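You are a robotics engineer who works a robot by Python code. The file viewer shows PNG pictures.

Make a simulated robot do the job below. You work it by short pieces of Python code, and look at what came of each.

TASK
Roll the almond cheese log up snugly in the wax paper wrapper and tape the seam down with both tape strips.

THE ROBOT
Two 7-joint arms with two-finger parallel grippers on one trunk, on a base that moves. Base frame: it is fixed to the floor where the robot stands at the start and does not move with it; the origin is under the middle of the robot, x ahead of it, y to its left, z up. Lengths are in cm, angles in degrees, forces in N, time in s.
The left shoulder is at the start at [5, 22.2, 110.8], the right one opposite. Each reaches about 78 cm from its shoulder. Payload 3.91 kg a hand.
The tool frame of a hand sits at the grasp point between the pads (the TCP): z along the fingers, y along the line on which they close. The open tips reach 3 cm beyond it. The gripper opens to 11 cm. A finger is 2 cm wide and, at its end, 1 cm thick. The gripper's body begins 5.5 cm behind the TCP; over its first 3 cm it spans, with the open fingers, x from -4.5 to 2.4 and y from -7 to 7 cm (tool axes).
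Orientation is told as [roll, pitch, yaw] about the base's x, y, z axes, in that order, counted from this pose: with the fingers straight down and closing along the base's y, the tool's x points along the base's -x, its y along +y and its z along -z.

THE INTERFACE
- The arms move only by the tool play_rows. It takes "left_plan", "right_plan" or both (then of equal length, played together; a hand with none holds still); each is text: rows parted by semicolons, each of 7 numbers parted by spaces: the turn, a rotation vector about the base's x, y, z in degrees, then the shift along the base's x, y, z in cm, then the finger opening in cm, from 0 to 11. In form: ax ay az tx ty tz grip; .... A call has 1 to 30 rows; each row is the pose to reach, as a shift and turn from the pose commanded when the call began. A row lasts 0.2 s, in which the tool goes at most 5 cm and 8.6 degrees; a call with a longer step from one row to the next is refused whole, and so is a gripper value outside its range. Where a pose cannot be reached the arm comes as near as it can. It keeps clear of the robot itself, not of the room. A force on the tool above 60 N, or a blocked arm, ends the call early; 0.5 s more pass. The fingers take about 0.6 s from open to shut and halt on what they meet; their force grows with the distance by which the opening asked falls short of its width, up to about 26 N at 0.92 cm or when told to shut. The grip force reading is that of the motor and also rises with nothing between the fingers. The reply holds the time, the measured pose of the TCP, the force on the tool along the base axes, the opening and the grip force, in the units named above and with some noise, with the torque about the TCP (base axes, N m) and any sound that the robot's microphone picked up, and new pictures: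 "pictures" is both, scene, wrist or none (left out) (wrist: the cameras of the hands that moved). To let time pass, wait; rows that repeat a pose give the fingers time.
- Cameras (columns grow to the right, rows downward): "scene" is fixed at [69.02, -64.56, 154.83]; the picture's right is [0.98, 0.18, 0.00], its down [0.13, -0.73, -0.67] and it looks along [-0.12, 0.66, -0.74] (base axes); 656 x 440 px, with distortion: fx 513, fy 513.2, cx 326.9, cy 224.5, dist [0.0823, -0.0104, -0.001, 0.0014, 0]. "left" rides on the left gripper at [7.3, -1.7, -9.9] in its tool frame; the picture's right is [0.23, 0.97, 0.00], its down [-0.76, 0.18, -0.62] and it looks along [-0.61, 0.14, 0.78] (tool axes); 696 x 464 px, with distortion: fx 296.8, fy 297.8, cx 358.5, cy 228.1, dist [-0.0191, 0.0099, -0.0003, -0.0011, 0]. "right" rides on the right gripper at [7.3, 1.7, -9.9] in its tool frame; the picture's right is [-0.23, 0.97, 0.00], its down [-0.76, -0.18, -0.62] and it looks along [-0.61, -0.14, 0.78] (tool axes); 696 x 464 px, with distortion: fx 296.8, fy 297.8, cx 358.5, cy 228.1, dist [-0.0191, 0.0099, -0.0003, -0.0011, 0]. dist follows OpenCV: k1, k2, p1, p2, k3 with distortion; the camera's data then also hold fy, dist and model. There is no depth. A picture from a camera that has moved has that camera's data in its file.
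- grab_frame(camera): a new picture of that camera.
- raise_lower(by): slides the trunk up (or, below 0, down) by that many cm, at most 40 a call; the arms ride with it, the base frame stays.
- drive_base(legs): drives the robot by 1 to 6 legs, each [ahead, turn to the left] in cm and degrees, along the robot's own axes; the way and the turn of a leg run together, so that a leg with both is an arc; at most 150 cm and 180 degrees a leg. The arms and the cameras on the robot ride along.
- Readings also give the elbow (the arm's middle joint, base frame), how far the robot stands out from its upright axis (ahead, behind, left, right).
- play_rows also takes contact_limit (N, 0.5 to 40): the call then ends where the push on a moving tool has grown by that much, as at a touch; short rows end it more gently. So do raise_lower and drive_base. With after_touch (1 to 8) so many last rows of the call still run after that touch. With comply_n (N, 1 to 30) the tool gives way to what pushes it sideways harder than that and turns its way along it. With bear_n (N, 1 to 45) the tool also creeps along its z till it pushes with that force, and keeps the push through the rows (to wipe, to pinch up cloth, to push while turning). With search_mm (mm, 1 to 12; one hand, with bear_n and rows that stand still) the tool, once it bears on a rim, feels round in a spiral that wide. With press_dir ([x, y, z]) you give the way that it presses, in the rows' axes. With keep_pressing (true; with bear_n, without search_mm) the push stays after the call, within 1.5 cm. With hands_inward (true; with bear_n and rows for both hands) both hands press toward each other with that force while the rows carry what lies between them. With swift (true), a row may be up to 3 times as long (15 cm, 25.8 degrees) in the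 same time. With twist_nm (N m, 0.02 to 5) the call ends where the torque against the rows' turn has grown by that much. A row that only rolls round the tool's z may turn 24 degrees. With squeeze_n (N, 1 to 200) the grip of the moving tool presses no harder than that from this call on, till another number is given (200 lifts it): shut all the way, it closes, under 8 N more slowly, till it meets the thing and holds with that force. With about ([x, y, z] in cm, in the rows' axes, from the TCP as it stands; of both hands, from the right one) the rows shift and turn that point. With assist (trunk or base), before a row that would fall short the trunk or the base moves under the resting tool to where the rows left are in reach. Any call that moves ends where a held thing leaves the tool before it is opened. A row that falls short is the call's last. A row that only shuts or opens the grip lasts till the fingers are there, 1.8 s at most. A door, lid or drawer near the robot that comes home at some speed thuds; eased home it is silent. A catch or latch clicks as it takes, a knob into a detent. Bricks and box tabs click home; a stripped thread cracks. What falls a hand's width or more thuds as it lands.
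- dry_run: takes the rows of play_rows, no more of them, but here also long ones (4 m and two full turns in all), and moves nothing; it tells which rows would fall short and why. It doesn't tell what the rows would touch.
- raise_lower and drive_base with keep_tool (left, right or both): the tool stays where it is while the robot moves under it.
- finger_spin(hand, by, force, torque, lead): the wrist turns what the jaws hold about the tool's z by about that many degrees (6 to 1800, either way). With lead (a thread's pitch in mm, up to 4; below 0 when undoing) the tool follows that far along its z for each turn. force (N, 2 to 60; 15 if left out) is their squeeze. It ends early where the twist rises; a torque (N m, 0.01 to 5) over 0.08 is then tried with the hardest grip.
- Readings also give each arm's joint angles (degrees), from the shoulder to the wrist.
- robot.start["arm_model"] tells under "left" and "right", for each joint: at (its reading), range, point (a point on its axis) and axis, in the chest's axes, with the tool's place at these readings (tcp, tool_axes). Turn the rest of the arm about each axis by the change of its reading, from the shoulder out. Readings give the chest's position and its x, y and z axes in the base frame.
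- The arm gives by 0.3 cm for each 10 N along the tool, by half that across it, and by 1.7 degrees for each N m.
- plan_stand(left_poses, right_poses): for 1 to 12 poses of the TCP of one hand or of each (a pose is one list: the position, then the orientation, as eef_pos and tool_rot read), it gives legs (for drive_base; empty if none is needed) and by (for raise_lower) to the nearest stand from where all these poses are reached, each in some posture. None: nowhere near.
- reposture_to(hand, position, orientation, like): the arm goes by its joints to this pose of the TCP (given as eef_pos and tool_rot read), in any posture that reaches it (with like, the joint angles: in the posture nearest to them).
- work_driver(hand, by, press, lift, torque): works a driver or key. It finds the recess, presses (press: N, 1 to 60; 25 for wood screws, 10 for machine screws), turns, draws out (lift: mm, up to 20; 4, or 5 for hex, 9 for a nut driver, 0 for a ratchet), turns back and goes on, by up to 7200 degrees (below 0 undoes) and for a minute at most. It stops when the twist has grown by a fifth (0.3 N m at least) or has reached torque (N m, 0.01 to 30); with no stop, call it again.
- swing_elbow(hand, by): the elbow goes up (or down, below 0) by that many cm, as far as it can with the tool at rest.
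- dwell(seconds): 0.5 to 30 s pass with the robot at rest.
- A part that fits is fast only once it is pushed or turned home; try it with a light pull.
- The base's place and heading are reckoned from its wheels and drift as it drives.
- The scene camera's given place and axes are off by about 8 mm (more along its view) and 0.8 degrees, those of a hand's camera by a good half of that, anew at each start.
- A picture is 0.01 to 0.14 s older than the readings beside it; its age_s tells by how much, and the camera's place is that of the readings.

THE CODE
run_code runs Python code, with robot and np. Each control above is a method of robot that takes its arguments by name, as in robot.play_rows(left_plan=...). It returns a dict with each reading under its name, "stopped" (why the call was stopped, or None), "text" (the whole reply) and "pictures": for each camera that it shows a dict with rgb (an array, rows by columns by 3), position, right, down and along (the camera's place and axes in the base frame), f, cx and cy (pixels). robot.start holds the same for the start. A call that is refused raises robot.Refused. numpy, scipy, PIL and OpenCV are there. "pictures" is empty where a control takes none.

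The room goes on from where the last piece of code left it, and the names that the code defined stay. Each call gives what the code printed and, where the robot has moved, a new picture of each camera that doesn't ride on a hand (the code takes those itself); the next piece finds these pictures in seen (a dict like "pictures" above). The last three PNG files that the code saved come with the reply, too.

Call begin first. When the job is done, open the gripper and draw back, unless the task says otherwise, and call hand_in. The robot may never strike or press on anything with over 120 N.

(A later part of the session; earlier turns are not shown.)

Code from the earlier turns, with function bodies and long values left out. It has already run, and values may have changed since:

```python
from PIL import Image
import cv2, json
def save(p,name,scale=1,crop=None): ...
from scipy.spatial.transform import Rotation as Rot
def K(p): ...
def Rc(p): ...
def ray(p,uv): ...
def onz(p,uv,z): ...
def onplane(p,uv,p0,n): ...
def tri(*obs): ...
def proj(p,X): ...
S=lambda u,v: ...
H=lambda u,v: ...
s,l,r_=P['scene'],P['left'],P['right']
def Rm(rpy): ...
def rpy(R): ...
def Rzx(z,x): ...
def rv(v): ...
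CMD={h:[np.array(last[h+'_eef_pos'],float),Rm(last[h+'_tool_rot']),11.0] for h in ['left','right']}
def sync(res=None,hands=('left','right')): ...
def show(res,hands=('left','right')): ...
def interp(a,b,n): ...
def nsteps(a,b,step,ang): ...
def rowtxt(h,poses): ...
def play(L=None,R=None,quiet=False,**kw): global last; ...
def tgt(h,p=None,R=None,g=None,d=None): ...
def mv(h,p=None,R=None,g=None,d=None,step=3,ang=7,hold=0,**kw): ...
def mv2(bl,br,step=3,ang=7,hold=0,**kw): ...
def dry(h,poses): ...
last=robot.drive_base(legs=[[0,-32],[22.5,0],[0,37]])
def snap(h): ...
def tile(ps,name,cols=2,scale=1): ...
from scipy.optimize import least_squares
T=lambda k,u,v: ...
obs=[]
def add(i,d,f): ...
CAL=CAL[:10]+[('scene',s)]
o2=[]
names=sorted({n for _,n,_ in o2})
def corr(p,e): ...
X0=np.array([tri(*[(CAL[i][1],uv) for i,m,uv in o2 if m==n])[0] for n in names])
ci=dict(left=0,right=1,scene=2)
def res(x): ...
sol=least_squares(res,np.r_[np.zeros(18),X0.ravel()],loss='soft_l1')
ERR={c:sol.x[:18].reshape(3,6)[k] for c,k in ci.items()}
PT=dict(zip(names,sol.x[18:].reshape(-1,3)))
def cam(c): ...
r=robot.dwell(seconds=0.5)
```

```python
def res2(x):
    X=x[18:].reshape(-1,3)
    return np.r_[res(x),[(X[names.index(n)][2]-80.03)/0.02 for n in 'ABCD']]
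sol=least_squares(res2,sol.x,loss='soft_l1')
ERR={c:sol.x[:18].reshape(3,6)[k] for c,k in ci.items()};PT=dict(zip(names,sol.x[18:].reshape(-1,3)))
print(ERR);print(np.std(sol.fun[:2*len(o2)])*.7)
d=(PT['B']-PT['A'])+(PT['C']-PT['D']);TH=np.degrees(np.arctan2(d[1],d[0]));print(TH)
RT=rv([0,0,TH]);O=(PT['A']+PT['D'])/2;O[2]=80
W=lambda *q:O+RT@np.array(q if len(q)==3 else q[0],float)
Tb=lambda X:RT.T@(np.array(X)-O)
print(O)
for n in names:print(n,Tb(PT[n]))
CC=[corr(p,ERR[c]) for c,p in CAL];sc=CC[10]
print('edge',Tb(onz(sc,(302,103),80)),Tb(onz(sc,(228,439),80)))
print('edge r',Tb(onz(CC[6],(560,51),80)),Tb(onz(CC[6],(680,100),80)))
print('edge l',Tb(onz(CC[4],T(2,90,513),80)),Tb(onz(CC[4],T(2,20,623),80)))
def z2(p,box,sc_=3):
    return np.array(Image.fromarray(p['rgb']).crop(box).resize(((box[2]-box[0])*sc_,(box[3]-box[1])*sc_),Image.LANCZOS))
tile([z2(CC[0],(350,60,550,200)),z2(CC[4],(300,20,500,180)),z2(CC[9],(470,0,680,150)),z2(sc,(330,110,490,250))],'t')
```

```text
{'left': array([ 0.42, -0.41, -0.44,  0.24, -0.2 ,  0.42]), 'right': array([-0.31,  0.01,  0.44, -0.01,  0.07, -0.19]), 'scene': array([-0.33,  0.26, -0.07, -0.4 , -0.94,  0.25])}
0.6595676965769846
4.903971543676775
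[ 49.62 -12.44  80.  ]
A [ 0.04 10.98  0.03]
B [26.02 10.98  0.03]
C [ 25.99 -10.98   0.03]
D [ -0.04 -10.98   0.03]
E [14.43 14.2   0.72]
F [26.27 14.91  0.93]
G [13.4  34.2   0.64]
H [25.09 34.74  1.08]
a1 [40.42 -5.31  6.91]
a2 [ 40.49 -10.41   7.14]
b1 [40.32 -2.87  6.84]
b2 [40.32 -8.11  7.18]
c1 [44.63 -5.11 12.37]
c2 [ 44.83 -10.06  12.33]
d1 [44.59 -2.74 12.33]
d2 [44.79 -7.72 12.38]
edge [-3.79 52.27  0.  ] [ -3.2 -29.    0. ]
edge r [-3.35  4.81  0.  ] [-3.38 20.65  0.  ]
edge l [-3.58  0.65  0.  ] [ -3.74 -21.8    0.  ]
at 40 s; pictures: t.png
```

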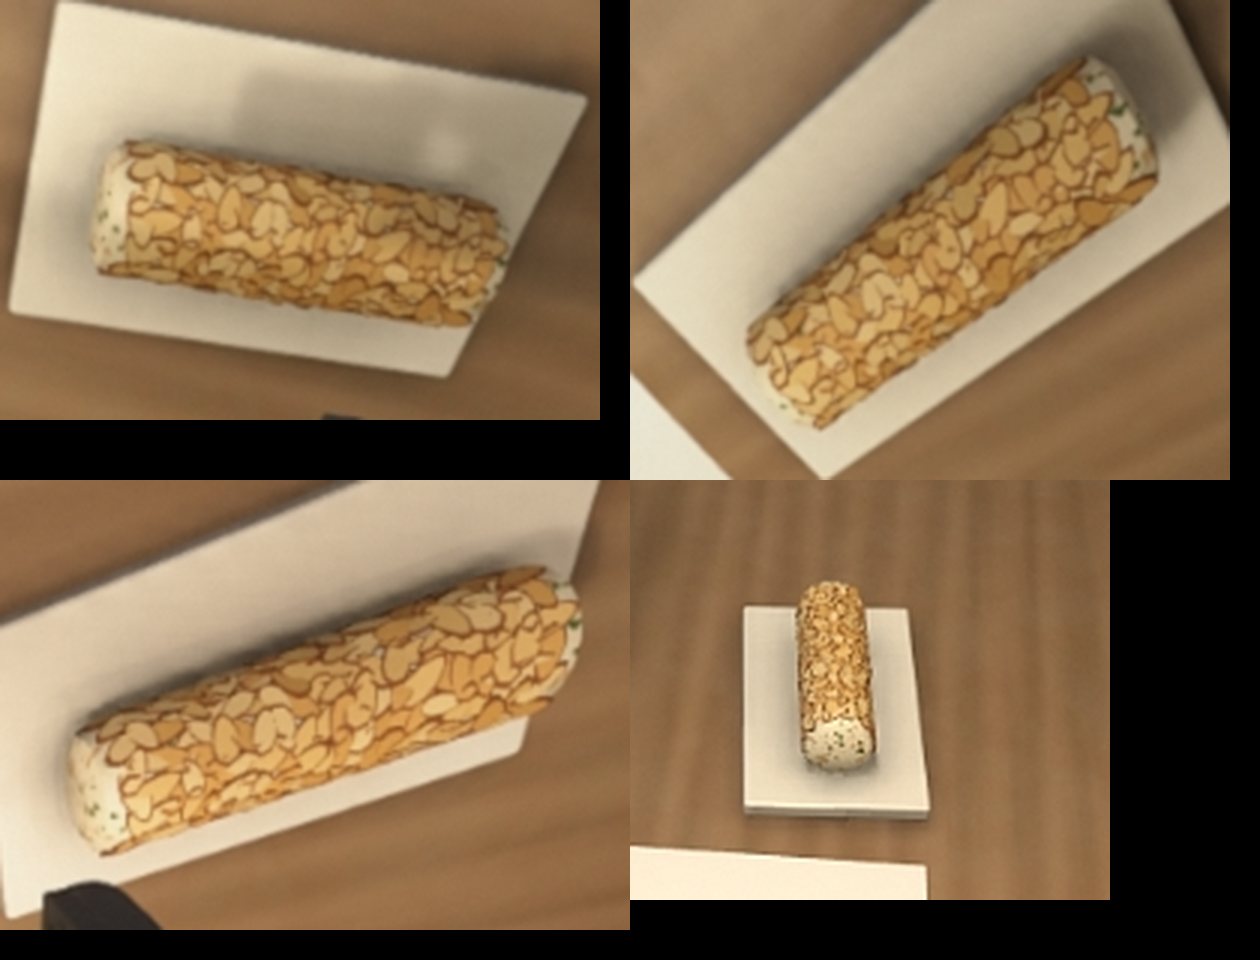

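```python
sil=[]
def zz(box,off,pts,k=3): return [(box[0]+(u-off[0]+.5)/k-.5,box[1]+(v-off[1]+.5)/k-.5) for u,v in pts]
for p,box,off,pts in [(CC[0],(350,60),(0,0),[(130,141),(490,204),(100,272),(465,326)]),(CC[4],(300,20),(630,0),[(750,328),(1085,60),(822,428),(1155,180)]),(CC[9],(470,0),(0,480),[(85,730),(540,567),(105,855),(545,708)]),(sc,(330,110),(630,480),[(797,610),(801,735),(866,610),(876,735)])]:
    sil+=[ray(p,uv) for uv in zz(box,off,pts)]
def f(x):
    c=W(x[0],24.5,x[1]);a=RT@np.array([x[2],1,0]);r=[]
    for o,d in sil:
        n=np.cross(d,a);n/=np.linalg.norm(n);r.append(abs((o-c)@n)-x[3])
    return r
q=least_squares(f,[20,3.4,0,2.4]);print(q.x,q.fun)
c=W(q.x[0],24.5,q.x[1]);a=RT@np.array([q.x[2],1,0]);a/=np.linalg.norm(a)
for o,d in sil:
    t=np.linalg.lstsq(np.c_[a,-d],o-c,rcond=None)[0];print(round(t[0],2),end=' ')
```

```text
[19.86  3.65 -0.05  2.28] [-0.05 -0.03  0.12 -0.03  0.03 -0.1   0.04 -0.21  0.03 -0.15 -0.09 -0.03
  0.11  0.15  0.1   0.09]
-6.85 6.97 -7.11 7.46 -6.99 7.0 -6.97 7.04 -6.85 7.53 -7.08 7.32 6.67 -5.84 6.05 -6.32
at 40 s; pictures: none, as the robot has not moved
```

```python
TR=lambda r,p,y: RT@Rm([r,p,y])
def st(h):
    p=Tb(last[h+'_eef_pos']);R=RT.T@Rm(last[h+'_tool_rot']);print(h,'tcp',p,'tip',p+3*R[:,2],'rpy',rpy(R),'F',RT.T@np.array(last[h+'_wrist_force']),'gap',last[h+'_finger_gap'],'gf',last[h+'_grip_force'],'q',last[h+'_joint angles'])
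mv('left',W(12,24,20),TR(0,0,0),g=8)
mv('right',W(14,0,9),TR(0,0,0),g=8)
mv('right',W(14,0,3.8),hold=2)
r=mv('right',d=[0,0,-1.2],step=0.1,contact_limit=2.5)
r=mv('right',hold=4,bear_n=3);st('right')
save(cam('right'),'r',1.5)
```

```text
left t 42.0 pos [59.35, 12.63, 99.93] rot [-0.1, 0.0, 4.9] F [-0.3, -0.7, 1.4] gap 7.99 gf 0.1
right t 43.9 pos [63.71, -11.25, 89.13] rot [-0.2, 0.0, 5.0] F [-0.2, -0.2, -0.3] gap 8.01 gf 0.0
right t 44.8 pos [63.73, -11.15, 83.93] rot [-0.1, 0.1, 5.0] F [0.4, 0.5, 0.6] gap 8.01 gf 0.0
STOPPED stopped in row 10 (right hand): the force on the tool changed by as much as was asked; the commanded pose now lies on the row's line, as far along as the tool got
right t 47.3 pos [63.66, -11.25, 83.06] rot [-0.1, 0.1, 5.0] F [0.0, -0.9, 0.4] gap 8.01 gf 0.1
right t 48.5 pos [63.67, -11.24, 83.05] rot [-0.1, 0.1, 5.0] F [0.1, 0.1, 2.2] gap 8.01 gf 0.1
right tcp [14.1  -0.    3.05] tip [14.1  -0.01  0.05] rpy [-0.1  0.1  0.1] F [0.11 0.09 2.2 ] gap 8.01 gf 0.1 q [88.4, 16.5, -103.5, 89.1, -91.4, 76.1, -107.4]
at 49 s; pictures: scene, r.png
```

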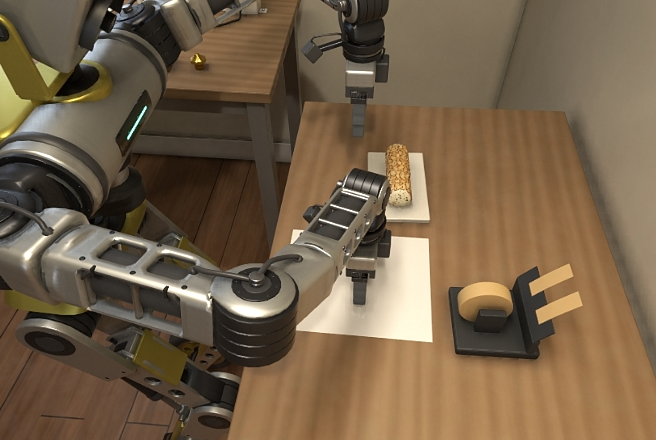

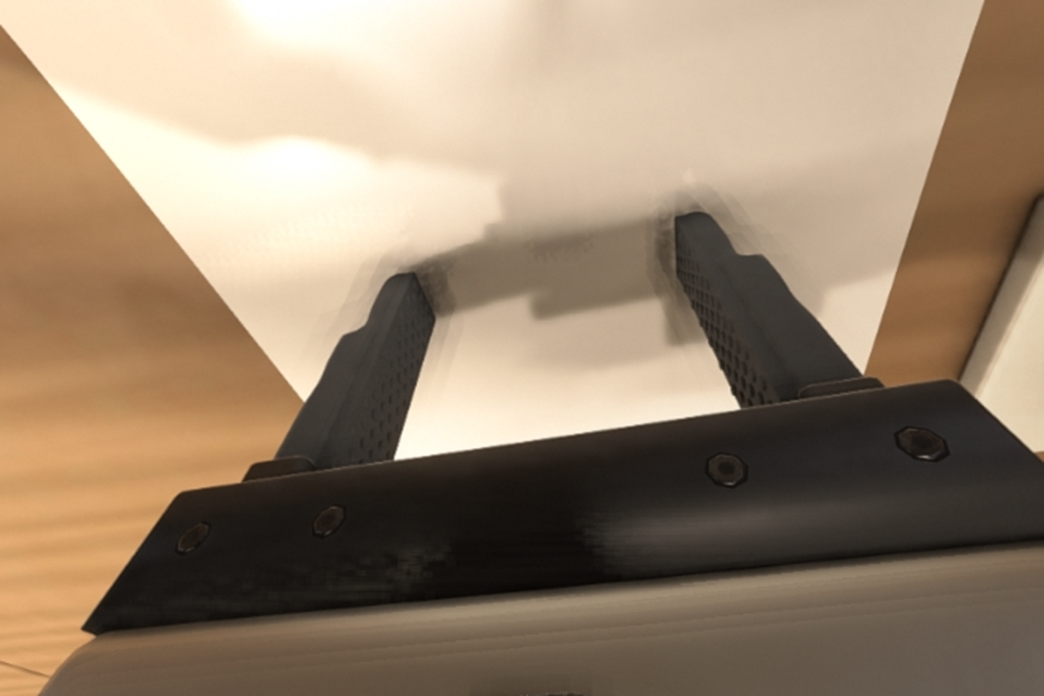

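```python
dT=lambda *q: RT@np.array(q,float)
r=mv('right',d=dT(-7,0,0),step=0.4,bear_n=2.5);st('right')
mv('right',d=[0,0,8]);
mv('right',W(6,-24,18),TR(0,0,30),hold=2)
sc1=cam('scene');save(sc1,'s',3,(200,180,480,380));save(cam('right'),'r',1.5)
```

```text
right t 52.5 pos [56.64, -11.79, 83.03] rot [-0.1, 0.0, 5.0] F [0.4, 0.8, 2.3] gap 8.01 gf 0.1
right tcp [7.05 0.05 3.03] tip [7.05 0.05 0.03] rpy [-0.1  0.   0.1] F [0.47 0.76 2.3 ] gap 8.01 gf 0.1 q [89.0, 19.7, -104.7, 105.8, -95.3, 75.8, -93.5]
right t 53.6 pos [56.54, -11.77, 91.02] rot [-0.1, 0.1, 5.0] F [0.3, 0.1, 0.8] gap 8.01 gf 0.1
right t 55.8 pos [57.61, -35.95, 98.19] rot [0.2, -0.1, 34.8] F [0.1, 0.1, -0.6] gap 8.01 gf 0.0
at 56 s; pictures: scene, s.png, r.png
```

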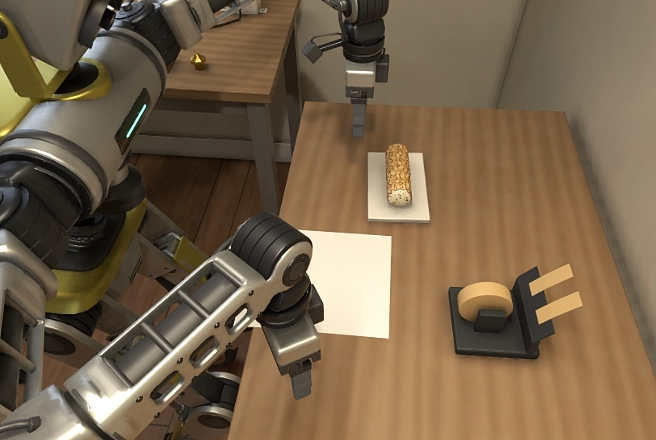

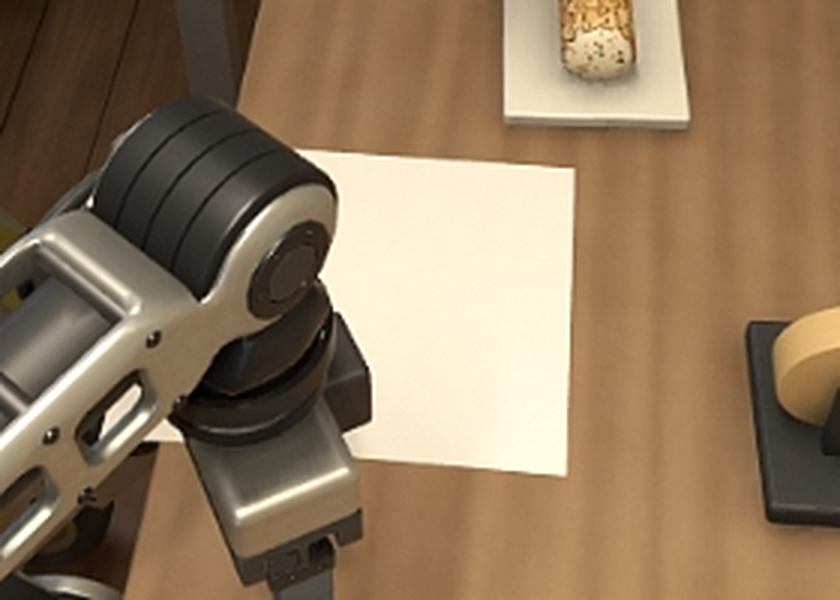

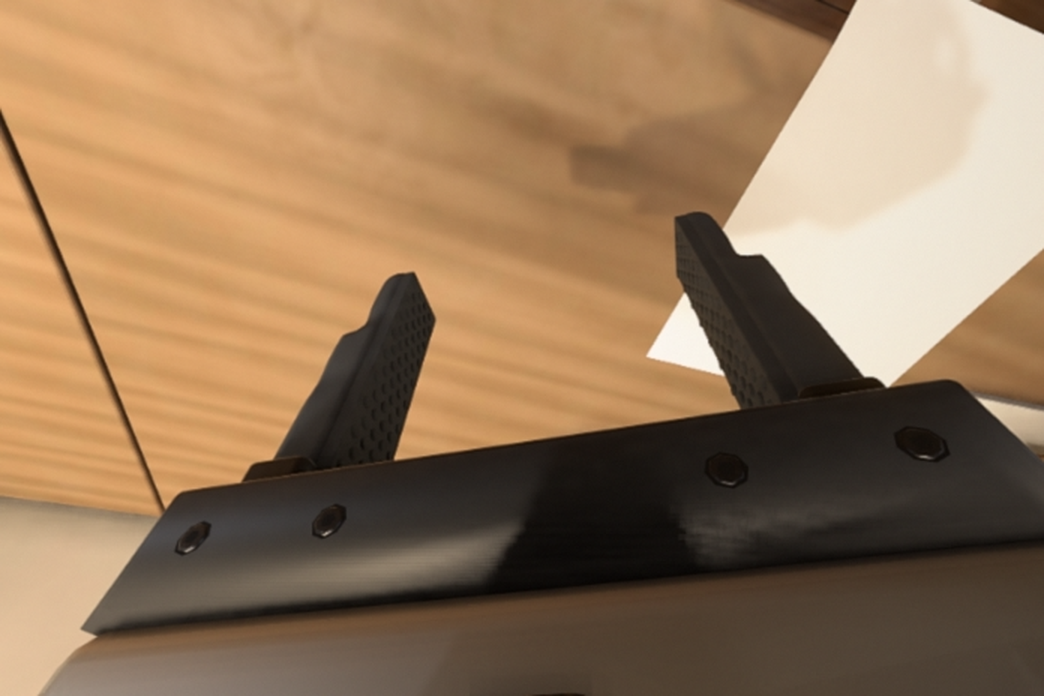

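```python
mv('right',W(-4,-38,14),TR(0,0,45),hold=2);st('right')
sc1=cam('scene');save(sc1,'s',3,(200,180,480,380));rr=cam('right');save(rr,'r',1.5)
```

```text
!! off by right 9.62
clock: 56.9
left_eef_pos: [59.36, 12.68, 99.93]
left_tool_rot: [-0.1, -0.1, 5.0]
left_wrist_force: [0.6, 0.0, -0.7]
left_ft_torque: [-0.01, -0.01, 0.02]
left_finger_gap: 7.99
left_grip_force: 0.1
left_joint angles: [105.4, 51.5, -93.5, 107.7, -78.2, 95.1, -123.2]
left_elbow: [40.07, 33.52, 115.97]
r
right t 56.9 pos [53.61, -42.56, 96.21] rot [-0.2, -0.1, 41.4] F [0.0, 0.6, 0.6] gap 8.01 gf 0.0
right tcp [  1.4  -30.35  16.21] tip [  1.41 -30.35  13.21] rpy [-0.2 -0.1 36.5] F [0.05 0.6  0.6 ] gap 8.01 gf 0.0 q [100.8, 84.3, -91.1, 128.4, -83.4, 96.8, -172.4]
at 57 s; pictures: scene, s.png, r.png
```

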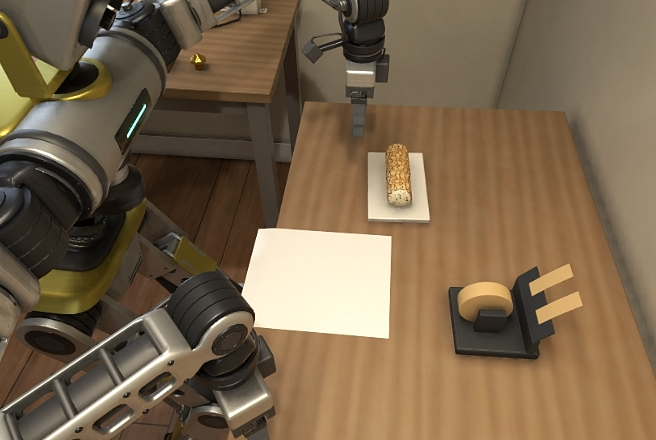

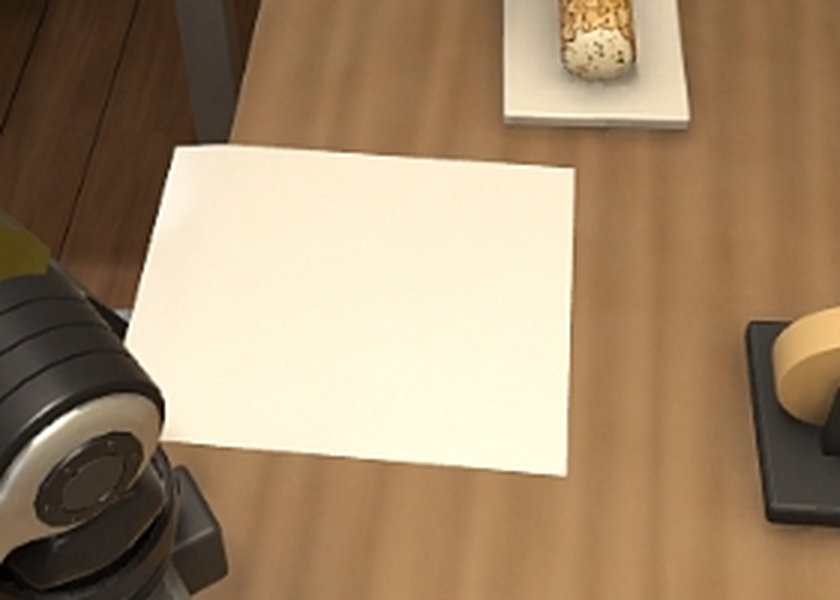

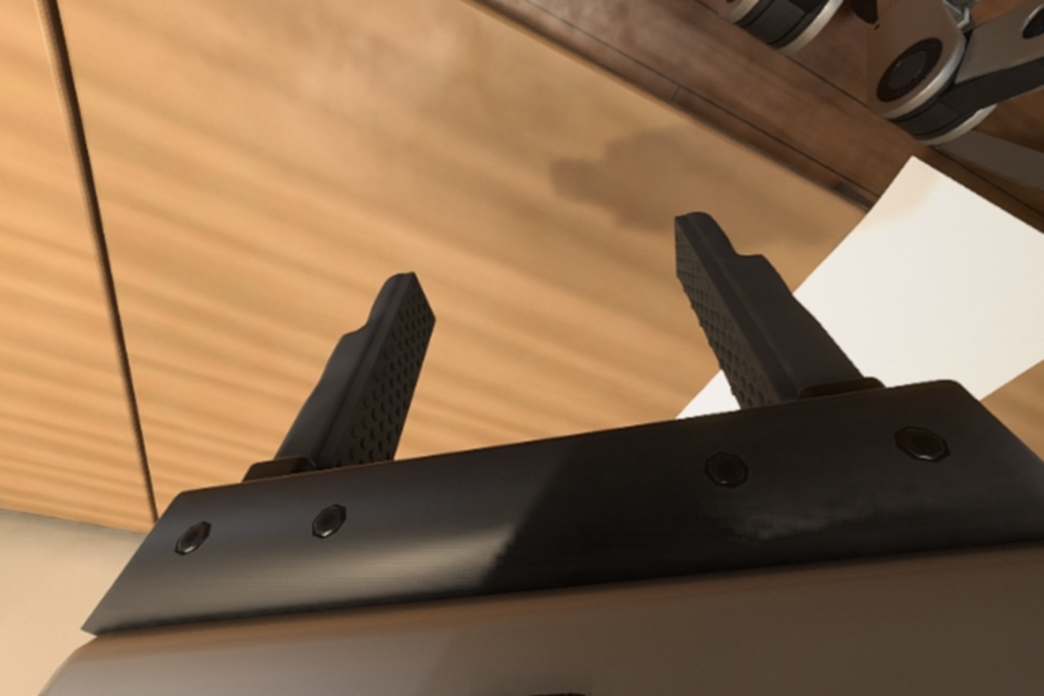

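```python
print(last['text'])
sync(last,['right'])
S2=lambda u,v:(200+(u+.5)/3-.5,180+(v+.5)/3-.5)
print(Tb(onplane(sc1,S2(175,147),W(0,10.98,0),RT[:,1])),Tb(onplane(rr,H(912,156),W(0,-10.98,0),RT[:,1])))
print(Tb(onz(sc1,S2(574,168),80)),Tb(onz(sc1,S2(566,476),80)))
AM=robot.start['arm_model']
def fk(h,q,allp=False):
    m=AM[h];R=np.eye(3);t=np.zeros(3);pts=[]
    for i in range(7):
        a=np.array(m['axis'][i]);p=np.array(m['point'][i]);pts.append(R@p+t)
        Ri=rv(a/np.linalg.norm(a)*(q[i]-m['at'][i]));t=R@(p-Ri@p)+t;R=R@Ri
    tcp=R@np.array(m['tcp'])+t;Rt=R@np.array(m['tool_axes']).T
    return (tcp,Rt,pts) if allp else (tcp,Rt)
def chest(): return np.array(last['chest position']),np.array(last['chest axes']).T
c0,cR=chest()
for h in ['left','right']:
    p,R=fk(h,last[h+'_joint angles']);print(c0+cR@p,rpy(cR@R),last[h+'_eef_pos'],last[h+'_tool_rot'])
def ik(h,p,R,q0=None,dc=(0,0,0),wq=0.02):
    c0,cR=chest();c0=c0+np.array(dc);pc=cR.T@(p-c0);Rc_=cR.T@R
    rg=np.array(AM[h]['range']);q0=np.array(last[h+'_joint angles'] if q0 is None else q0,float);q0=np.clip(q0,rg[:,0]+2.1,rg[:,1]-2.1)
    def f(q):
        a,b=fk(h,q);return np.r_[(a-pc),np.degrees(Rot.from_matrix(b@Rc_.T).as_rotvec())*.5,(q-q0)*wq*.2]
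    s_=least_squares(f,q0,bounds=(rg[:,0]+2,rg[:,1]-2),max_nfev=60)
    el=c0+cR@fk(h,s_.x,True)[2][3]
    return s_.x,np.linalg.norm(s_.fun[:6]),Tb(el)
print(Tb(c0))
```

```text
clock: 56.9
left_eef_pos: [59.36, 12.68, 99.93]
left_tool_rot: [-0.1, -0.1, 5.0]
left_wrist_force: [0.6, 0.0, -0.7]
left_ft_torque: [-0.01, -0.01, 0.02]
left_finger_gap: 7.99
left_grip_force: 0.1
left_joint angles: [105.4, 51.5, -93.5, 107.7, -78.2, 95.1, -123.2]
left_elbow: [40.07, 33.52, 115.97]
right_eef_pos: [53.61, -42.56, 96.21]
right_tool_rot: [-0.2, -0.1, 41.4]
right_wrist_force: [0.0, 0.6, 0.6]
right_ft_torque: [-0.03, 0.0, -0.01]
right_finger_gap: 8.01
right_grip_force: 0.0
right_joint angles: [100.8, 84.3, -91.1, 128.4, -83.4, 96.8, -172.4]
right_elbow: [33.35, -62.88, 111.61]
right hand out of reach, approached as far as the arm can: row 3 (row 3: joint 7 at its end (1 is at the shoulder); short by 0.9 cm and 1.0 degrees)
right joints allow a turn about the tool's z of: [340.0, 0.0]
trunk travel left (down, up): [-34.5, 13.7]
robot x, y, heading: [19.49, -12.13, 4.3]
stands out: [46.6, 29.3, 50.6, 57.9]
chest position: [19.42, -12.12, 110.73]
chest axes: [[0.9968, 0.0802, -0.0002], [-0.0802, 0.9968, -0.0002], [0.0002, 0.0002, 1.0]]
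[-6.91 10.98 -0.65] [ -6.96 -10.98  -0.55]
[19.02 10.96  0.  ] [ 19.   -11.06   0.  ]
[59.43 12.6  99.97] [-0.15 -0.01  4.95] [59.36, 12.68, 99.93] [-0.1, -0.1, 5.0]
[ 53.68 -42.54  96.31] [-0.26 -0.1  41.48] [53.61, -42.56, 96.21] [-0.2, -0.1, 41.4]
[-30.06   2.9   30.73]
at 57 s; pictures: none, as the robot has not moved
```

```python
def play(L=None,R=None,quiet=False,**kw):
    global last
    n=len(L or R);hs=[h for h,X in (('left',L),('right',R)) if X]
    for i in range(0,n,30):
        a={}
        if L:a['left_plan']=rowtxt('left',L[i:i+30])
        if R:a['right_plan']=rowtxt('right',R[i:i+30])
        last=robot.play_rows(**a,**kw);bad=False
        for ln in last['text'].split('\n'):
            if any(k in ln for k in ['reach','sound','heard','short','left the','slip']): print('>>',ln);bad=bad or 'reach' in ln
        for h,X in (('left',L),('right',R)):
            if X:
                e=X[i:i+30][-1];CMD[h]=[np.array(e[0],float),e[1].copy(),e[2]]
                err=np.linalg.norm(np.array(last[h+'_eef_pos'])-e[0])
                if last['stopped'] or bad or 'bear_n' in kw or 'comply_n' in kw: sync(last,[h])
                elif err>0.4: print('!! off by',h,round(err,2))
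        if last['stopped'] or bad: break
    if last['stopped']: print('STOPPED',last['stopped'][:110])
    if not quiet:
        for h in hs: st(h)
    return last
mv('right',W(-2,-36,14),TR(0,0,0),quiet=True)
mv('left',W(19.86,24.55,14),TR(0,0,92.9),g=8,hold=2)
ll=cam('left');save(ll,'l',1.5)
```

```text
left tcp [19.7  24.64 13.75] tip [19.7  24.65 10.75] rpy [ 0.  -0.2 93.1] F [ 0.12  0.19 -0.1 ] gap 7.99 gf 0.2 q [100.4, 42.6, -100.4, 88.4, -82.4, 87.1, -41.7]
at 62 s; pictures: scene, l.png
```

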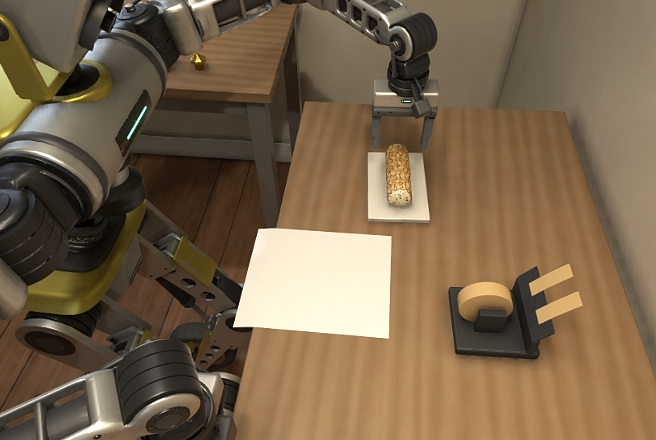

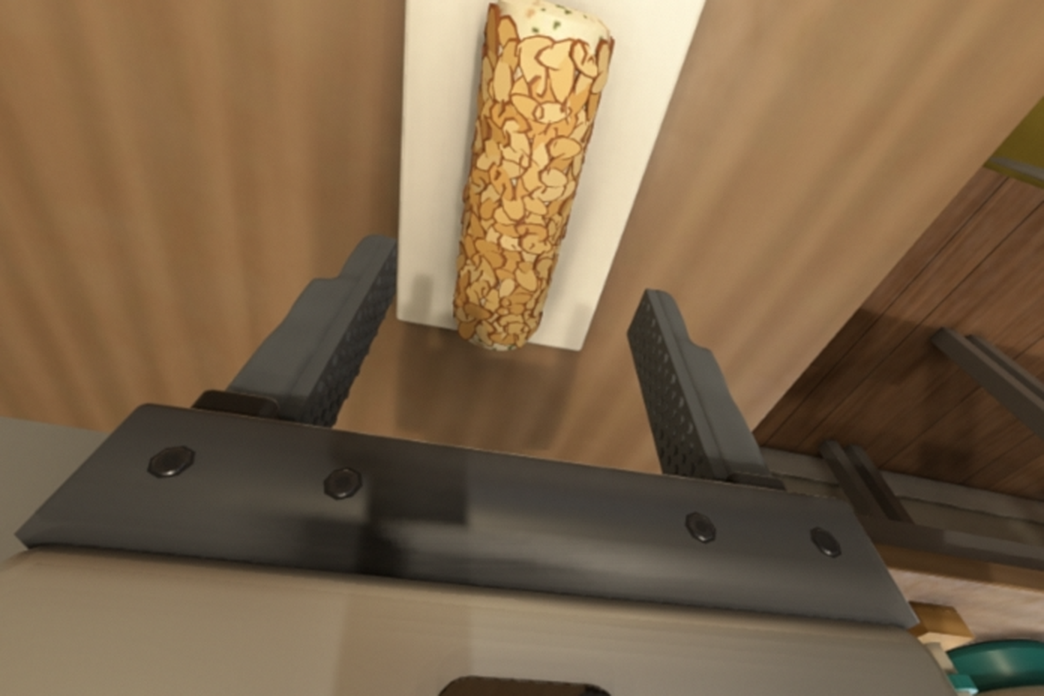

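```python
a=[Tb(onz(ll,H(*uv),83.4)) for uv in [(487,20),(614,40),(454,310),(544,322)]]
print(np.array(a));print((a[0]+a[1])/2,(a[2]+a[3])/2)
mv('left',W(19.86,24.55,5.2),step=1.5,hold=2)
r=mv('left',g=0,hold=3,squeeze_n=9)
save(cam('left'),'l',1.5)
```

```text
[[23.08 18.17  3.4 ]
 [18.3  17.48  3.4 ]
 [22.24 31.46  3.4 ]
 [17.23 30.91  3.4 ]]
[20.69 17.83  3.4 ] [19.73 31.18  3.4 ]
left tcp [19.69 24.58  5.07] tip [19.69 24.59  2.07] rpy [ 0.  -0.2 93. ] F [ 0.23 -0.82  0.3 ] gap 7.99 gf 0.2 q [91.0, 41.6, -103.3, 87.2, -88.8, 77.6, -41.4]
left tcp [19.75 24.69  5.22] tip [19.75 24.71  2.22] rpy [ 0.  -0.2 93. ] F [-0.28  0.22 -0.7 ] gap 4.99 gf 8.1 q [91.0, 41.6, -103.2, 87.2, -88.8, 77.7, -41.4]
at 67 s; pictures: scene, l.png
```

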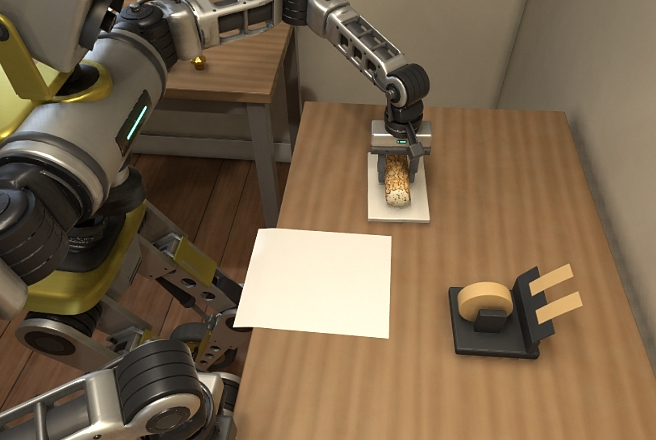

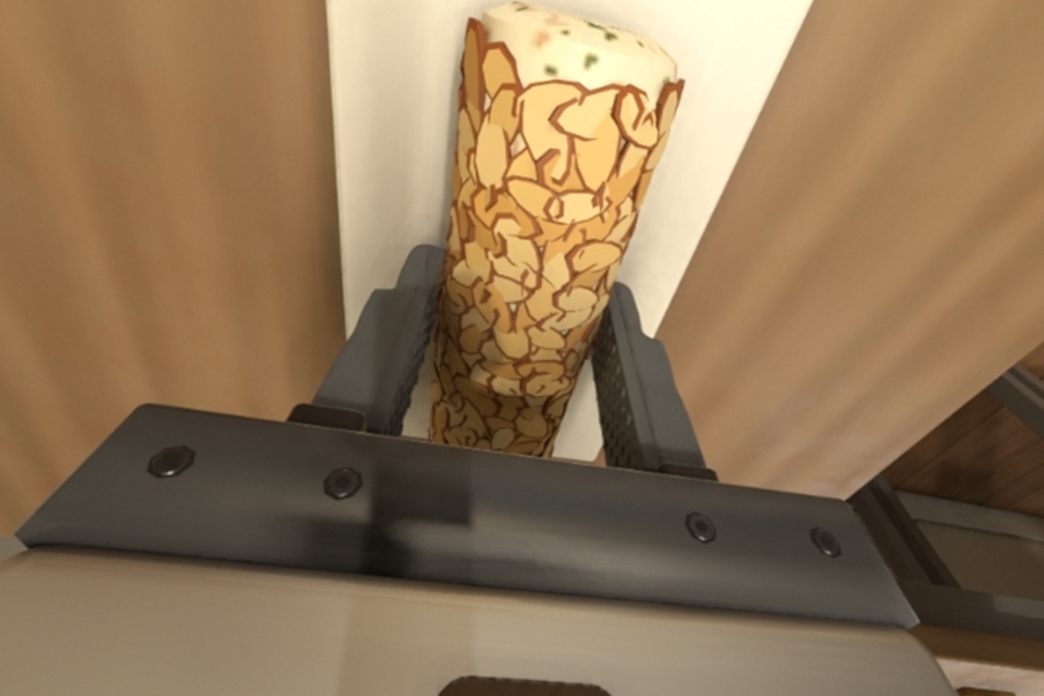

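```python
r0=robot.dwell(seconds=1);print(r0['left_wrist_force'])
mv('left',d=[0,0,5],step=0.8,hold=2)
r1=robot.dwell(seconds=1);print(r1['left_wrist_force'],r1['left_ft_torque'])
mv('left',W(6.9,0,8),TR(0,0,90),step=1.8,hold=3)
ll=cam('left');save(ll,'l',1.5)
```

```text
[0.5, -0.3, 0.1]
left tcp [19.72 24.75 10.18] tip [19.72 24.76  7.18] rpy [ 0.  -0.2 93. ] F [-0.84 -0.43 -3.  ] gap 4.99 gf 7.5 q [97.8, 42.4, -102.9, 88.5, -84.2, 82.7, -41.7]
[0.5, -0.2, -1.4] [-0.04, -0.01, 0.02]
left tcp [6.81 0.15 7.74] tip [6.81 0.15 4.74] rpy [-0.1  0.  90.1] F [ 0.07  0.8  -1.7 ] gap 4.99 gf 7.6 q [93.5, 10.6, -100.4, 100.5, -88.4, 79.9, -0.2]
at 75 s; pictures: scene, l.png
```

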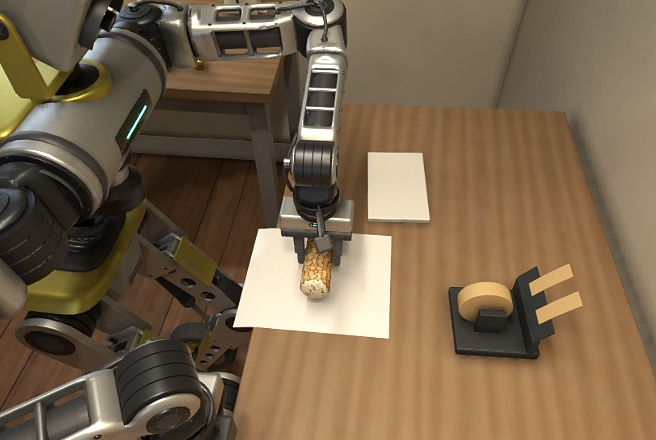

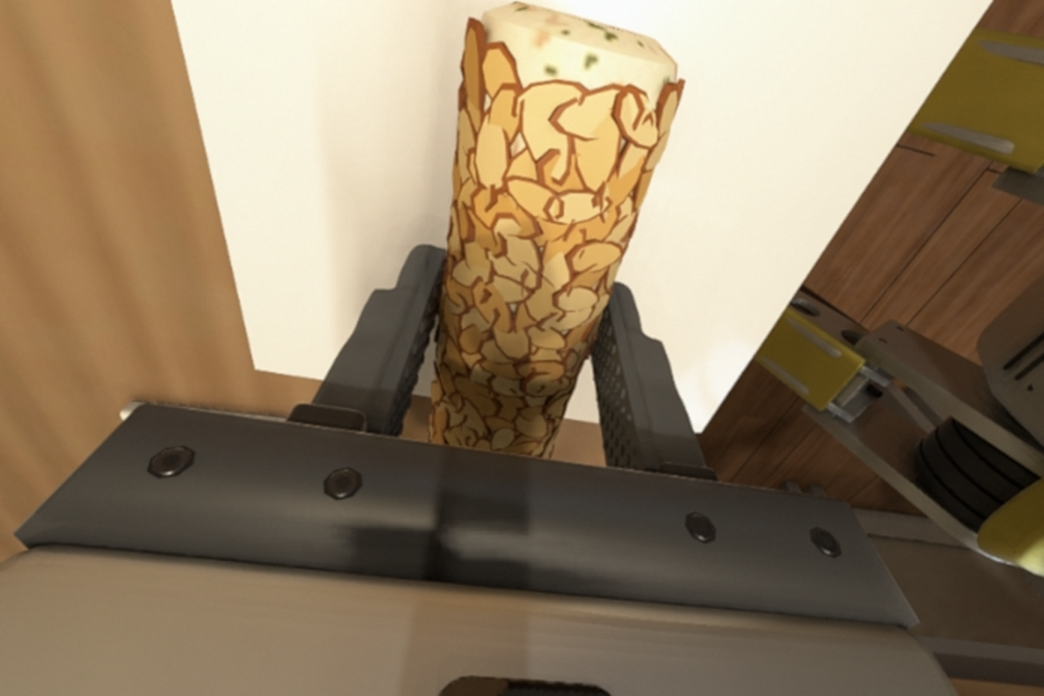

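```python
mv('left',W(6.9,-0.1,5.2),step=0.8,hold=2)
mv('left',d=[0,0,-1.4],step=0.08,contact_limit=2.5)
r1=robot.dwell(seconds=0.5);print(r1['left_wrist_force'])
mv('left',g=5.6,hold=2)
mv('left',g=7.5,hold=2)
l0=cam('left')
robot.dwell(seconds=3)
l1=cam('left');tile([l0,l1],'t')
```

```text
left tcp [ 6.78 -0.12  5.02] tip [ 6.79 -0.12  2.02] rpy [-0.1  0.1 90.1] F [-0.3   0.03 -2.7 ] gap 4.99 gf 8.2 q [90.7, 9.8, -102.7, 99.2, -91.5, 77.5, -0.1]
left tcp [ 6.74 -0.11  3.7 ] tip [ 6.75 -0.12  0.7 ] rpy [-0.1  0.1 90.1] F [-0.24 -0.48 -1.8 ] gap 4.98 gf 8.9 q [89.3, 9.5, -103.8, 98.6, -92.9, 76.3, 0.0]
[0.1, 0.0, -1.6]
left tcp [ 6.75 -0.11  3.72] tip [ 6.76 -0.12  0.72] rpy [-0.1  0.1 90.1] F [ 0.14  0.49 -0.7 ] gap 5.64 gf 0.0 q [89.3, 9.5, -103.8, 98.7, -92.9, 76.3, -0.1]
left tcp [ 6.75 -0.11  3.72] tip [ 6.76 -0.12  0.72] rpy [-0.1  0.1 90.1] F [ 0.13  0.29 -0.4 ] gap 7.54 gf 0.1 q [89.3, 9.5, -103.8, 98.7, -92.9, 76.3, -0.1]
at 86 s; pictures: scene, t.png
```

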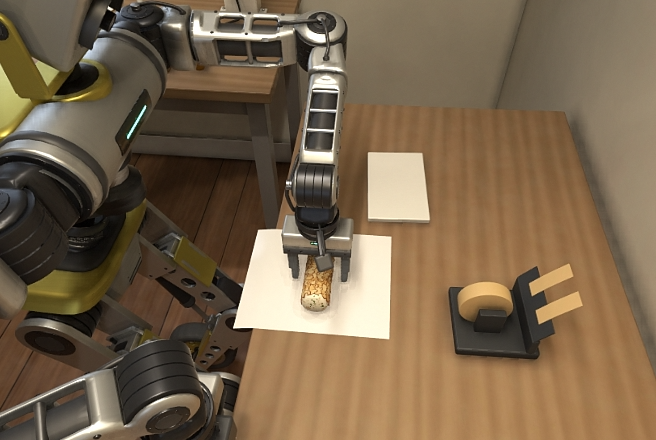

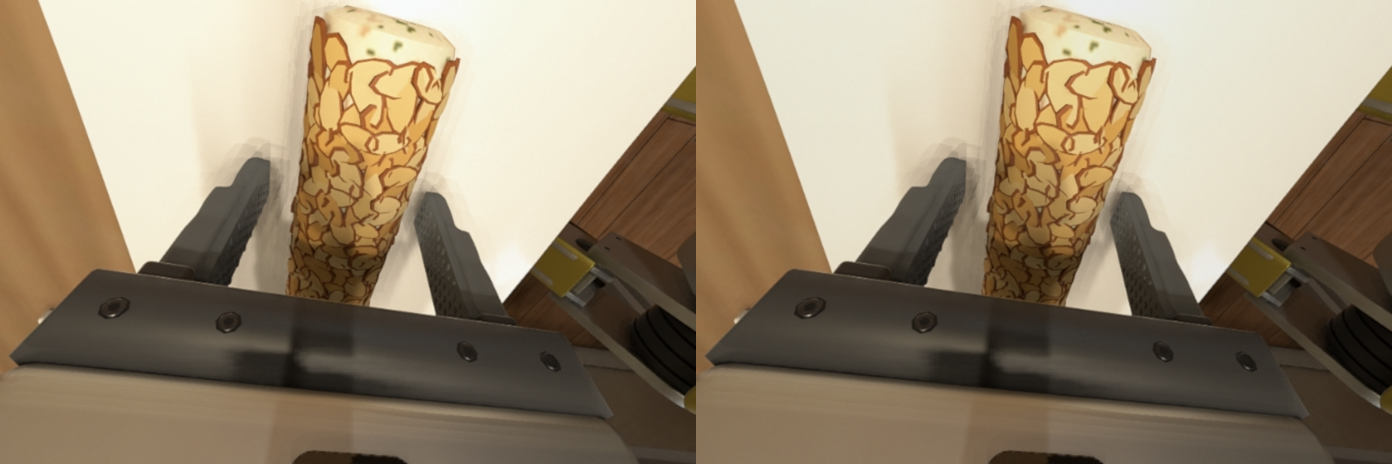

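```python
mv('left',d=[0,0,10],step=1.5)
def pose(tip,pitch,lean=0,yaw=90):
    # jaws close in the u-w plane; pitch>0: hand leans away from robot; lean>0: hand leans to +v (points to -v)
    R=RT@rv([0,pitch,0])@rv([-lean,0,0])@Rm([0,0,yaw]);return W(tip)-3*R[:,2],R
for h,yaw,lean,q0 in [('left',90,45,None),('left',90,30,None),('left',270,45,[100,30,-100,100,-88,80,140]),('right',-90,-45,[100,30,-100,100,-88,80,-20]),('right',-270,-45,[100,30,-100,100,-88,80,150])]:
    print(h,yaw,lean);q=q0
    for tip,pt in [((-5.3,0,0),-45),((-7,0,8),-30),((-2,0,11),-10),((6,0,11),15),((11.5,0,5.5),45)]:
        p,R=pose(tip,pt,lean,yaw);q,e,el=ik(h,p,R,q);print('  ',q.round(),round(e,2),el, 'wrist',Tb(p-19*R[:,2]))
```

```text
left tcp [ 6.77  0.08 13.8 ] tip [ 6.78  0.08 10.8 ] rpy [-0.1  0.1 90.1] F [ 0.99 -0.19 -0.1 ] gap 7.54 gf 0.2 q [99.3, 11.2, -95.8, 100.6, -81.9, 84.4, -1.0]
left 90 45
   [ -35.   12.  -32.  141. -162.   50.  -86.] 0.03 [-40.49  30.38   5.75] wrist [-16.3   15.56  11.  ]
   [ -16.   -4.  -33.  142. -161.   88.  -71.] 6.06 [-31.66  21.93   1.74] wrist [-14.78  15.56  21.47]
   [  11.   -1.  -26.  142. -137.  113.  -36.] 0.08 [-17.61  23.45   1.78] wrist [-4.7  15.56 26.32]
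   [  30.    1.  -19.  111. -114.  113.  -24.] 0.0 [-8.38 24.93  5.86] wrist [10.03 15.56 26.03]
   [  41.   -0.  -19.   69. -103.  113.  -27.] 0.0 [-4.12 24.12  9.33] wrist [22.5  15.56 16.5 ]
left 90 30
   [ 101.  -21. -140.  142. -162.   92.   83.] 2.37 [ 2.07 12.98 34.39] wrist [-18.77  11.    13.47]
   [ 109.    0. -118.  142. -142.   67.   62.] 5.09 [ 3.53 23.16 39.25] wrist [-16.53  11.    24.5 ]
   [ 116.   27. -115.  139. -109.   41.   30.] 0.01 [ 0.12 36.69 41.75] wrist [-5.31 11.   29.76]
   [ 94.  30. -97. 106. -65.  60. -18.] 0.01 [ 1.72 38.23 32.04] wrist [10.93 11.   29.4 ]
   [ 77.  14. -91.  58. -46.  88. -38.] 0.01 [ 3.75 29.86 24.21] wrist [24.97 11.   18.97]
left 270 45
   [ -35.   12.  -32.  141. -162.   50.   94.] 0.03 [-40.5   30.38   5.75] wrist [-16.3   15.56  11.  ]
   [ -16.   -4.  -33.  142. -161.   88.  109.] 6.06 [-31.66  21.93   1.74] wrist [-14.78  15.56  21.47]
   [  11.   -1.  -26.  142. -137.  113.  144.] 0.08 [-17.61  23.45   1.78] wrist [-4.7  15.56 26.32]
   [  30.    1.  -19.  111. -114.  113.  156.] 0.0 [-8.38 24.93  5.86] wrist [10.03 15.56 26.03]
   [  41.   -0.  -19.   69. -103.  113.  153.] 0.0 [-4.12 24.13  9.33] wrist [22.5  15.56 16.5 ]
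right -90 -45
   [ -26.   41.  -35.  142. -162.   36.  -61.] 0.87 [-34.23 -37.88   8.99] wrist [-16.3  -15.56  11.  ]
   [  -7.   29.  -25.  142. -131.   70.  -60.] 7.77 [-26.93 -33.09   4.17] wrist [-14.78 -15.56  21.47]
   [  17.   23.  -22.  142. -115.   98.  -30.] 1.31 [-15.44 -30.21   4.59] wrist [ -4.7  -15.56  26.32]
   [  32.   16.  -20.  113. -100.  107.  -24.] 0.0 [ -8.52 -27.02   7.1 ] wrist [ 10.03 -15.56  26.03]
   [ 41.   9. -22.  71. -94. 113. -28.] 0.0 [ -4.38 -23.61   9.69] wrist [ 22.5  -15.56  16.5 ]
right -270 -45
   [ -26.   41.  -35.  142. -162.   36.  119.] 0.87 [-34.22 -37.89   9.  ] wrist [-16.3  -15.56  11.  ]
   [  -7.   29.  -25.  142. -131.   70.  120.] 7.77 [-26.92 -33.1    4.18] wrist [-14.78 -15.56  21.47]
   [  17.   23.  -22.  142. -115.   98.  150.] 1.31 [-15.44 -30.23   4.6 ] wrist [ -4.7  -15.56  26.32]
   [  32.   16.  -20.  113. -100.  107.  156.] 0.0 [ -8.52 -27.04   7.11] wrist [ 10.03 -15.56  26.03]
   [ 41.   9. -22.  71. -94. 113. 152.] 0.0 [ -4.38 -23.61   9.69] wrist [ 22.5  -15.56  16.5 ]
at 87 s; pictures: scene
```

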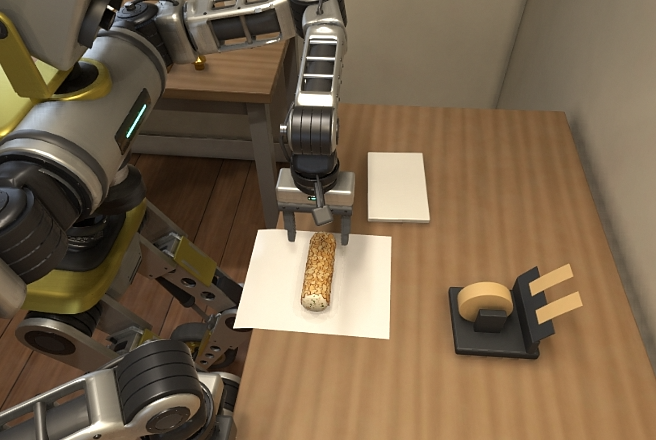

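```python
path=[((-5.3,0,0),-42),((-7,0,7),-30),((-2,0,11),-10),((6,0,11),15),((12,0,5.8),42)]
for back,up in [(4,10),(8,6),(8,12),(12,6)]:
  for lean in (25,40):
    print('back',back,'up',up,'lean',lean);q=[80,45,-90,120,-100,70,0]
    for tip,pt in path:
        p,R=pose(tip,pt,lean,90);q,e,el=ik('left',p,R,q,dc=dT(-back,0,up));print('  ',q.round(),round(e,2),el.round())
```

```text
back 4 up 10 lean 25
   [  88.  -16. -145.  122. -162.   79.   73.] 4.38 [-1. 15. 38.]
   [  97.   -2. -137.  136. -162.   69.   69.] 0.75 [ 1. 23. 43.]
   [ 121.    3. -142.  126. -142.   20.   65.] 0.01 [-3. 25. 55.]
   [ 114.    4. -145.  101. -162.  -20.   92.] 8.33 [-1. 26. 51.]
   [  84.   -1. -145.   40. -162.  -77.  107.] 11.48 [ 0. 23. 36.]
back 4 up 10 lean 40
   [ -26.   13.  -33.  120. -162.   40.  -81.] 0.03 [-40.  31.  14.]
   [ -23.    8.  -31.  136. -162.   69.  -71.] 0.28 [-39.  28.  13.]
   [   1.   -2.  -23.  128. -149.  101.  -57.] 0.0 [-27.  23.  11.]
   [  25.   -7.  -13.   94. -134.  113.  -48.] 0.0 [-15.  21.  15.]
   [  53.   -9.   -8.   28. -129.  106.  -59.] 0.02 [-4. 20. 25.]
back 8 up 6 lean 25
   [  99.  -15. -145.  125. -162.   72.   76.] 3.19 [-5. 16. 40.]
   [ 113.   -1. -139.  136. -160.   55.   75.] 0.0 [-5. 23. 47.]
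   [ 131.    1. -145.  121. -115.    7.   42.] 0.04 [-9. 24. 55.]
   [  94.   19. -108.   81.  -55.   61.  -37.] 0.01 [-4. 33. 38.]
   [  76.  -10. -102.    8.  -44.  101.  -62.] 3.19 [-5. 18. 29.]
back 8 up 6 lean 40
   [ -15.   15.  -34.  124. -162.   49.  -72.] 0.04 [-39.  32.   8.]
   [  -8.   10.  -33.  136. -159.   78.  -61.] 0.0 [-35.  29.   7.]
   [  14.    0.  -23.  123. -141.  104.  -48.] 0.0 [-24.  24.   8.]
   [  36.   -6.  -14.   86. -129.  113.  -45.] 0.0 [-14.  21.  14.]
   [  68.   -9.  -11.    8. -125.  102.  -63.] 1.22 [-5. 20. 27.]
back 8 up 12 lean 25
   [  87.  -12. -145.  114. -162.   70.   68.] 5.28 [-4. 17. 40.]
   [  82.   16. -126.  128. -162.   65.   42.] 1.04 [-4. 32. 38.]
   [  93.   24. -118.  117. -118.   42.   13.] 0.01 [-5. 35. 43.]
   [ 77.  19. -94.  77. -73.  66. -35.] 0.01 [-5. 33. 36.]
   [ 69. -10. -89.   8. -60.  96. -64.] 4.68 [-6. 18. 33.]
back 8 up 12 lean 40
   [ -13.   19.  -40.  112. -162.   36.  -69.] 0.03 [-38.  34.  15.]
   [  -9.   18.  -37.  128. -158.   62.  -59.] 0.0 [-36.  33.  14.]
   [  12.   11.  -30.  118. -137.   88.  -49.] 0.0 [-25.  30.  14.]
   [  34.    2.  -23.   81. -122.  101.  -48.] 0.0 [-15.  25.  19.]
   [  63.   -8.  -27.    8. -110.   96.  -66.] 2.96 [-6. 20. 31.]
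back 12 up 6 lean 25
   [ 101.  -10. -145.  120. -162.   63.   72.] 3.5 [-8. 19. 40.]
   [ 114.    2. -140.  130. -160.   47.   71.] 0.0 [-9. 25. 47.]
   [ 108.   22. -122.  113.  -95.   36.    1.] 0.01 [-10.  34.  44.]
   [  88.   15. -101.   67.  -59.   69.  -42.] 0.01 [-8. 31. 35.]
   [ 77.  -9. -99.   8. -48.  99. -62.] 6.35 [-9. 18. 30.]
back 12 up 6 lean 40
   [   2.   26.  -46.  118. -162.   45.  -53.] 0.03 [-34.  37.   9.]
   [  11.   24.  -43.  130. -150.   70.  -44.] 0.0 [-30.  36.  10.]
   [  29.   16.  -35.  115. -126.   88.  -38.] 0.0 [-22.  32.  12.]
   [  47.    5.  -29.   73. -111.   99.  -43.] 0.0 [-14.  27.  18.]
   [ 70.  -7. -40.   8. -95.  98. -62.] 4.36 [-9. 20. 28.]
at 87 s; pictures: none, as the robot has not moved
```

```python
path=[((-5.3,1,-1.5),-55),((-7,1,7),-35),((-2,1,11),-10),((6,1,11),15),((12,1,5.8),45)]
for back,up in [(0,12),(3,11)]:
  for lean in (50,):
    print('back',back,'up',up,'lean',lean);q=[-10,30,-40,120,-140,50,-60]
    for tip,pt in path:
        p,R=pose(tip,pt,lean,90);q,e,el=ik('left',p,R,q,dc=dT(-back,0,up));print('  ',q.round(),round(e,2),el.round())
    for pt,u in ((-33,7),(0,8.5),(35,10),(35,16)):
        p,R=pose((u,1,2),pt,0,90);q,e,el=ik('left',p,R,[70,30,-80,100,-90,70,0],dc=dT(-back,0,up));print('  grip',q.round(),round(e,2),el.round())
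    for yaw,q0 in ((-90,[40,40,-40,100,-100,90,-30]),(-270,[40,40,-40,100,-100,90,150])):
        for u in (7,15):
            p,R=pose((u,-5,5.2),0,-55,yaw);q,e,el=ik('right',p,R,q0,dc=dT(-back,0,up));print('  B',yaw,q.round(),round(e,2),el.round())
```

```text
back 0 up 12 lean 50
   [ -20.   32.  -48.  108. -159.    3.  -79.] 0.0 [-32.  39.  18.]
   [ -22.   34.  -42.  133. -155.   38.  -63.] 0.0 [-33.  40.  18.]
   [   1.   29.  -36.  131. -128.   68.  -45.] 0.0 [-23.  38.  16.]
   [  21.   19.  -32.  103. -106.   85.  -40.] 0.0 [-13.  34.  17.]
   [ 39.   5. -30.  51. -96.  97. -48.] 0.01 [-5. 27. 20.]
  grip [  64.    9. -111.  106. -155.   86.   22.] 0.0 [ 1. 28. 29.]
  grip [  69.   10. -100.   87. -110.   76.   -8.] 0.0 [ 3. 28. 32.]
  grip [ 64. -11. -86.  27. -88.  98. -51.] 0.03 [ 1. 17. 30.]
  grip [ 67. -18. -85.   8. -90.  97. -63.] 3.54 [ 0. 14. 32.]
  B -90 [ 12.  37. -32. 100. -91.  66. -71.] 0.0 [-18. -37.  19.]
  B -90 [ 26.  29. -32.  80. -90.  72. -77.] 0.0 [-12. -33.  19.]
  B -270 [ 12.  37. -32. 100. -91.  66. 109.] 0.0 [-18. -37.  19.]
  B -270 [ 26.  29. -32.  80. -90.  72. 103.] 0.0 [-12. -33.  19.]
back 3 up 11 lean 50
   [ -15.   32.  -49.  109. -156.    6.  -78.] 0.0 [-33.  40.  16.]
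   [ -15.   34.  -42.  132. -152.   41.  -60.] 0.0 [-33.  41.  17.]
   [   8.   29.  -37.  127. -124.   68.  -44.] 0.0 [-23.  38.  15.]
   [  27.   18.  -33.   97. -103.   85.  -41.] 0.0 [-13.  33.  17.]
   [ 47.   3. -31.  38. -95.  98. -53.] 0.01 [-5. 25. 22.]
  grip [  66.   10. -109.  103. -152.   83.   18.] 0.0 [-1. 28. 29.]
  grip [  71.    9.  -99.   81. -107.   76.  -14.] 0.0 [-0. 28. 32.]
  grip [ 67. -19. -84.   8. -91. 100. -62.] 1.12 [-3. 13. 31.]
  grip [ 69. -17. -86.   8. -88.  97. -64.] 5.42 [-2. 14. 32.]
  B -90 [ 18.  35. -32.  95. -91.  69. -71.] 0.0 [-19. -36.  18.]
  B -90 [ 32.  26. -33.  73. -90.  74. -78.] 0.0 [-13. -31.  19.]
  B -270 [ 18.  35. -32.  95. -91.  69. 109.] 0.0 [-19. -36.  18.]
  B -270 [ 32.  26. -33.  73. -90.  74. 102.] 0.0 [-13. -31.  19.]
at 87 s; pictures: none, as the robot has not moved
```

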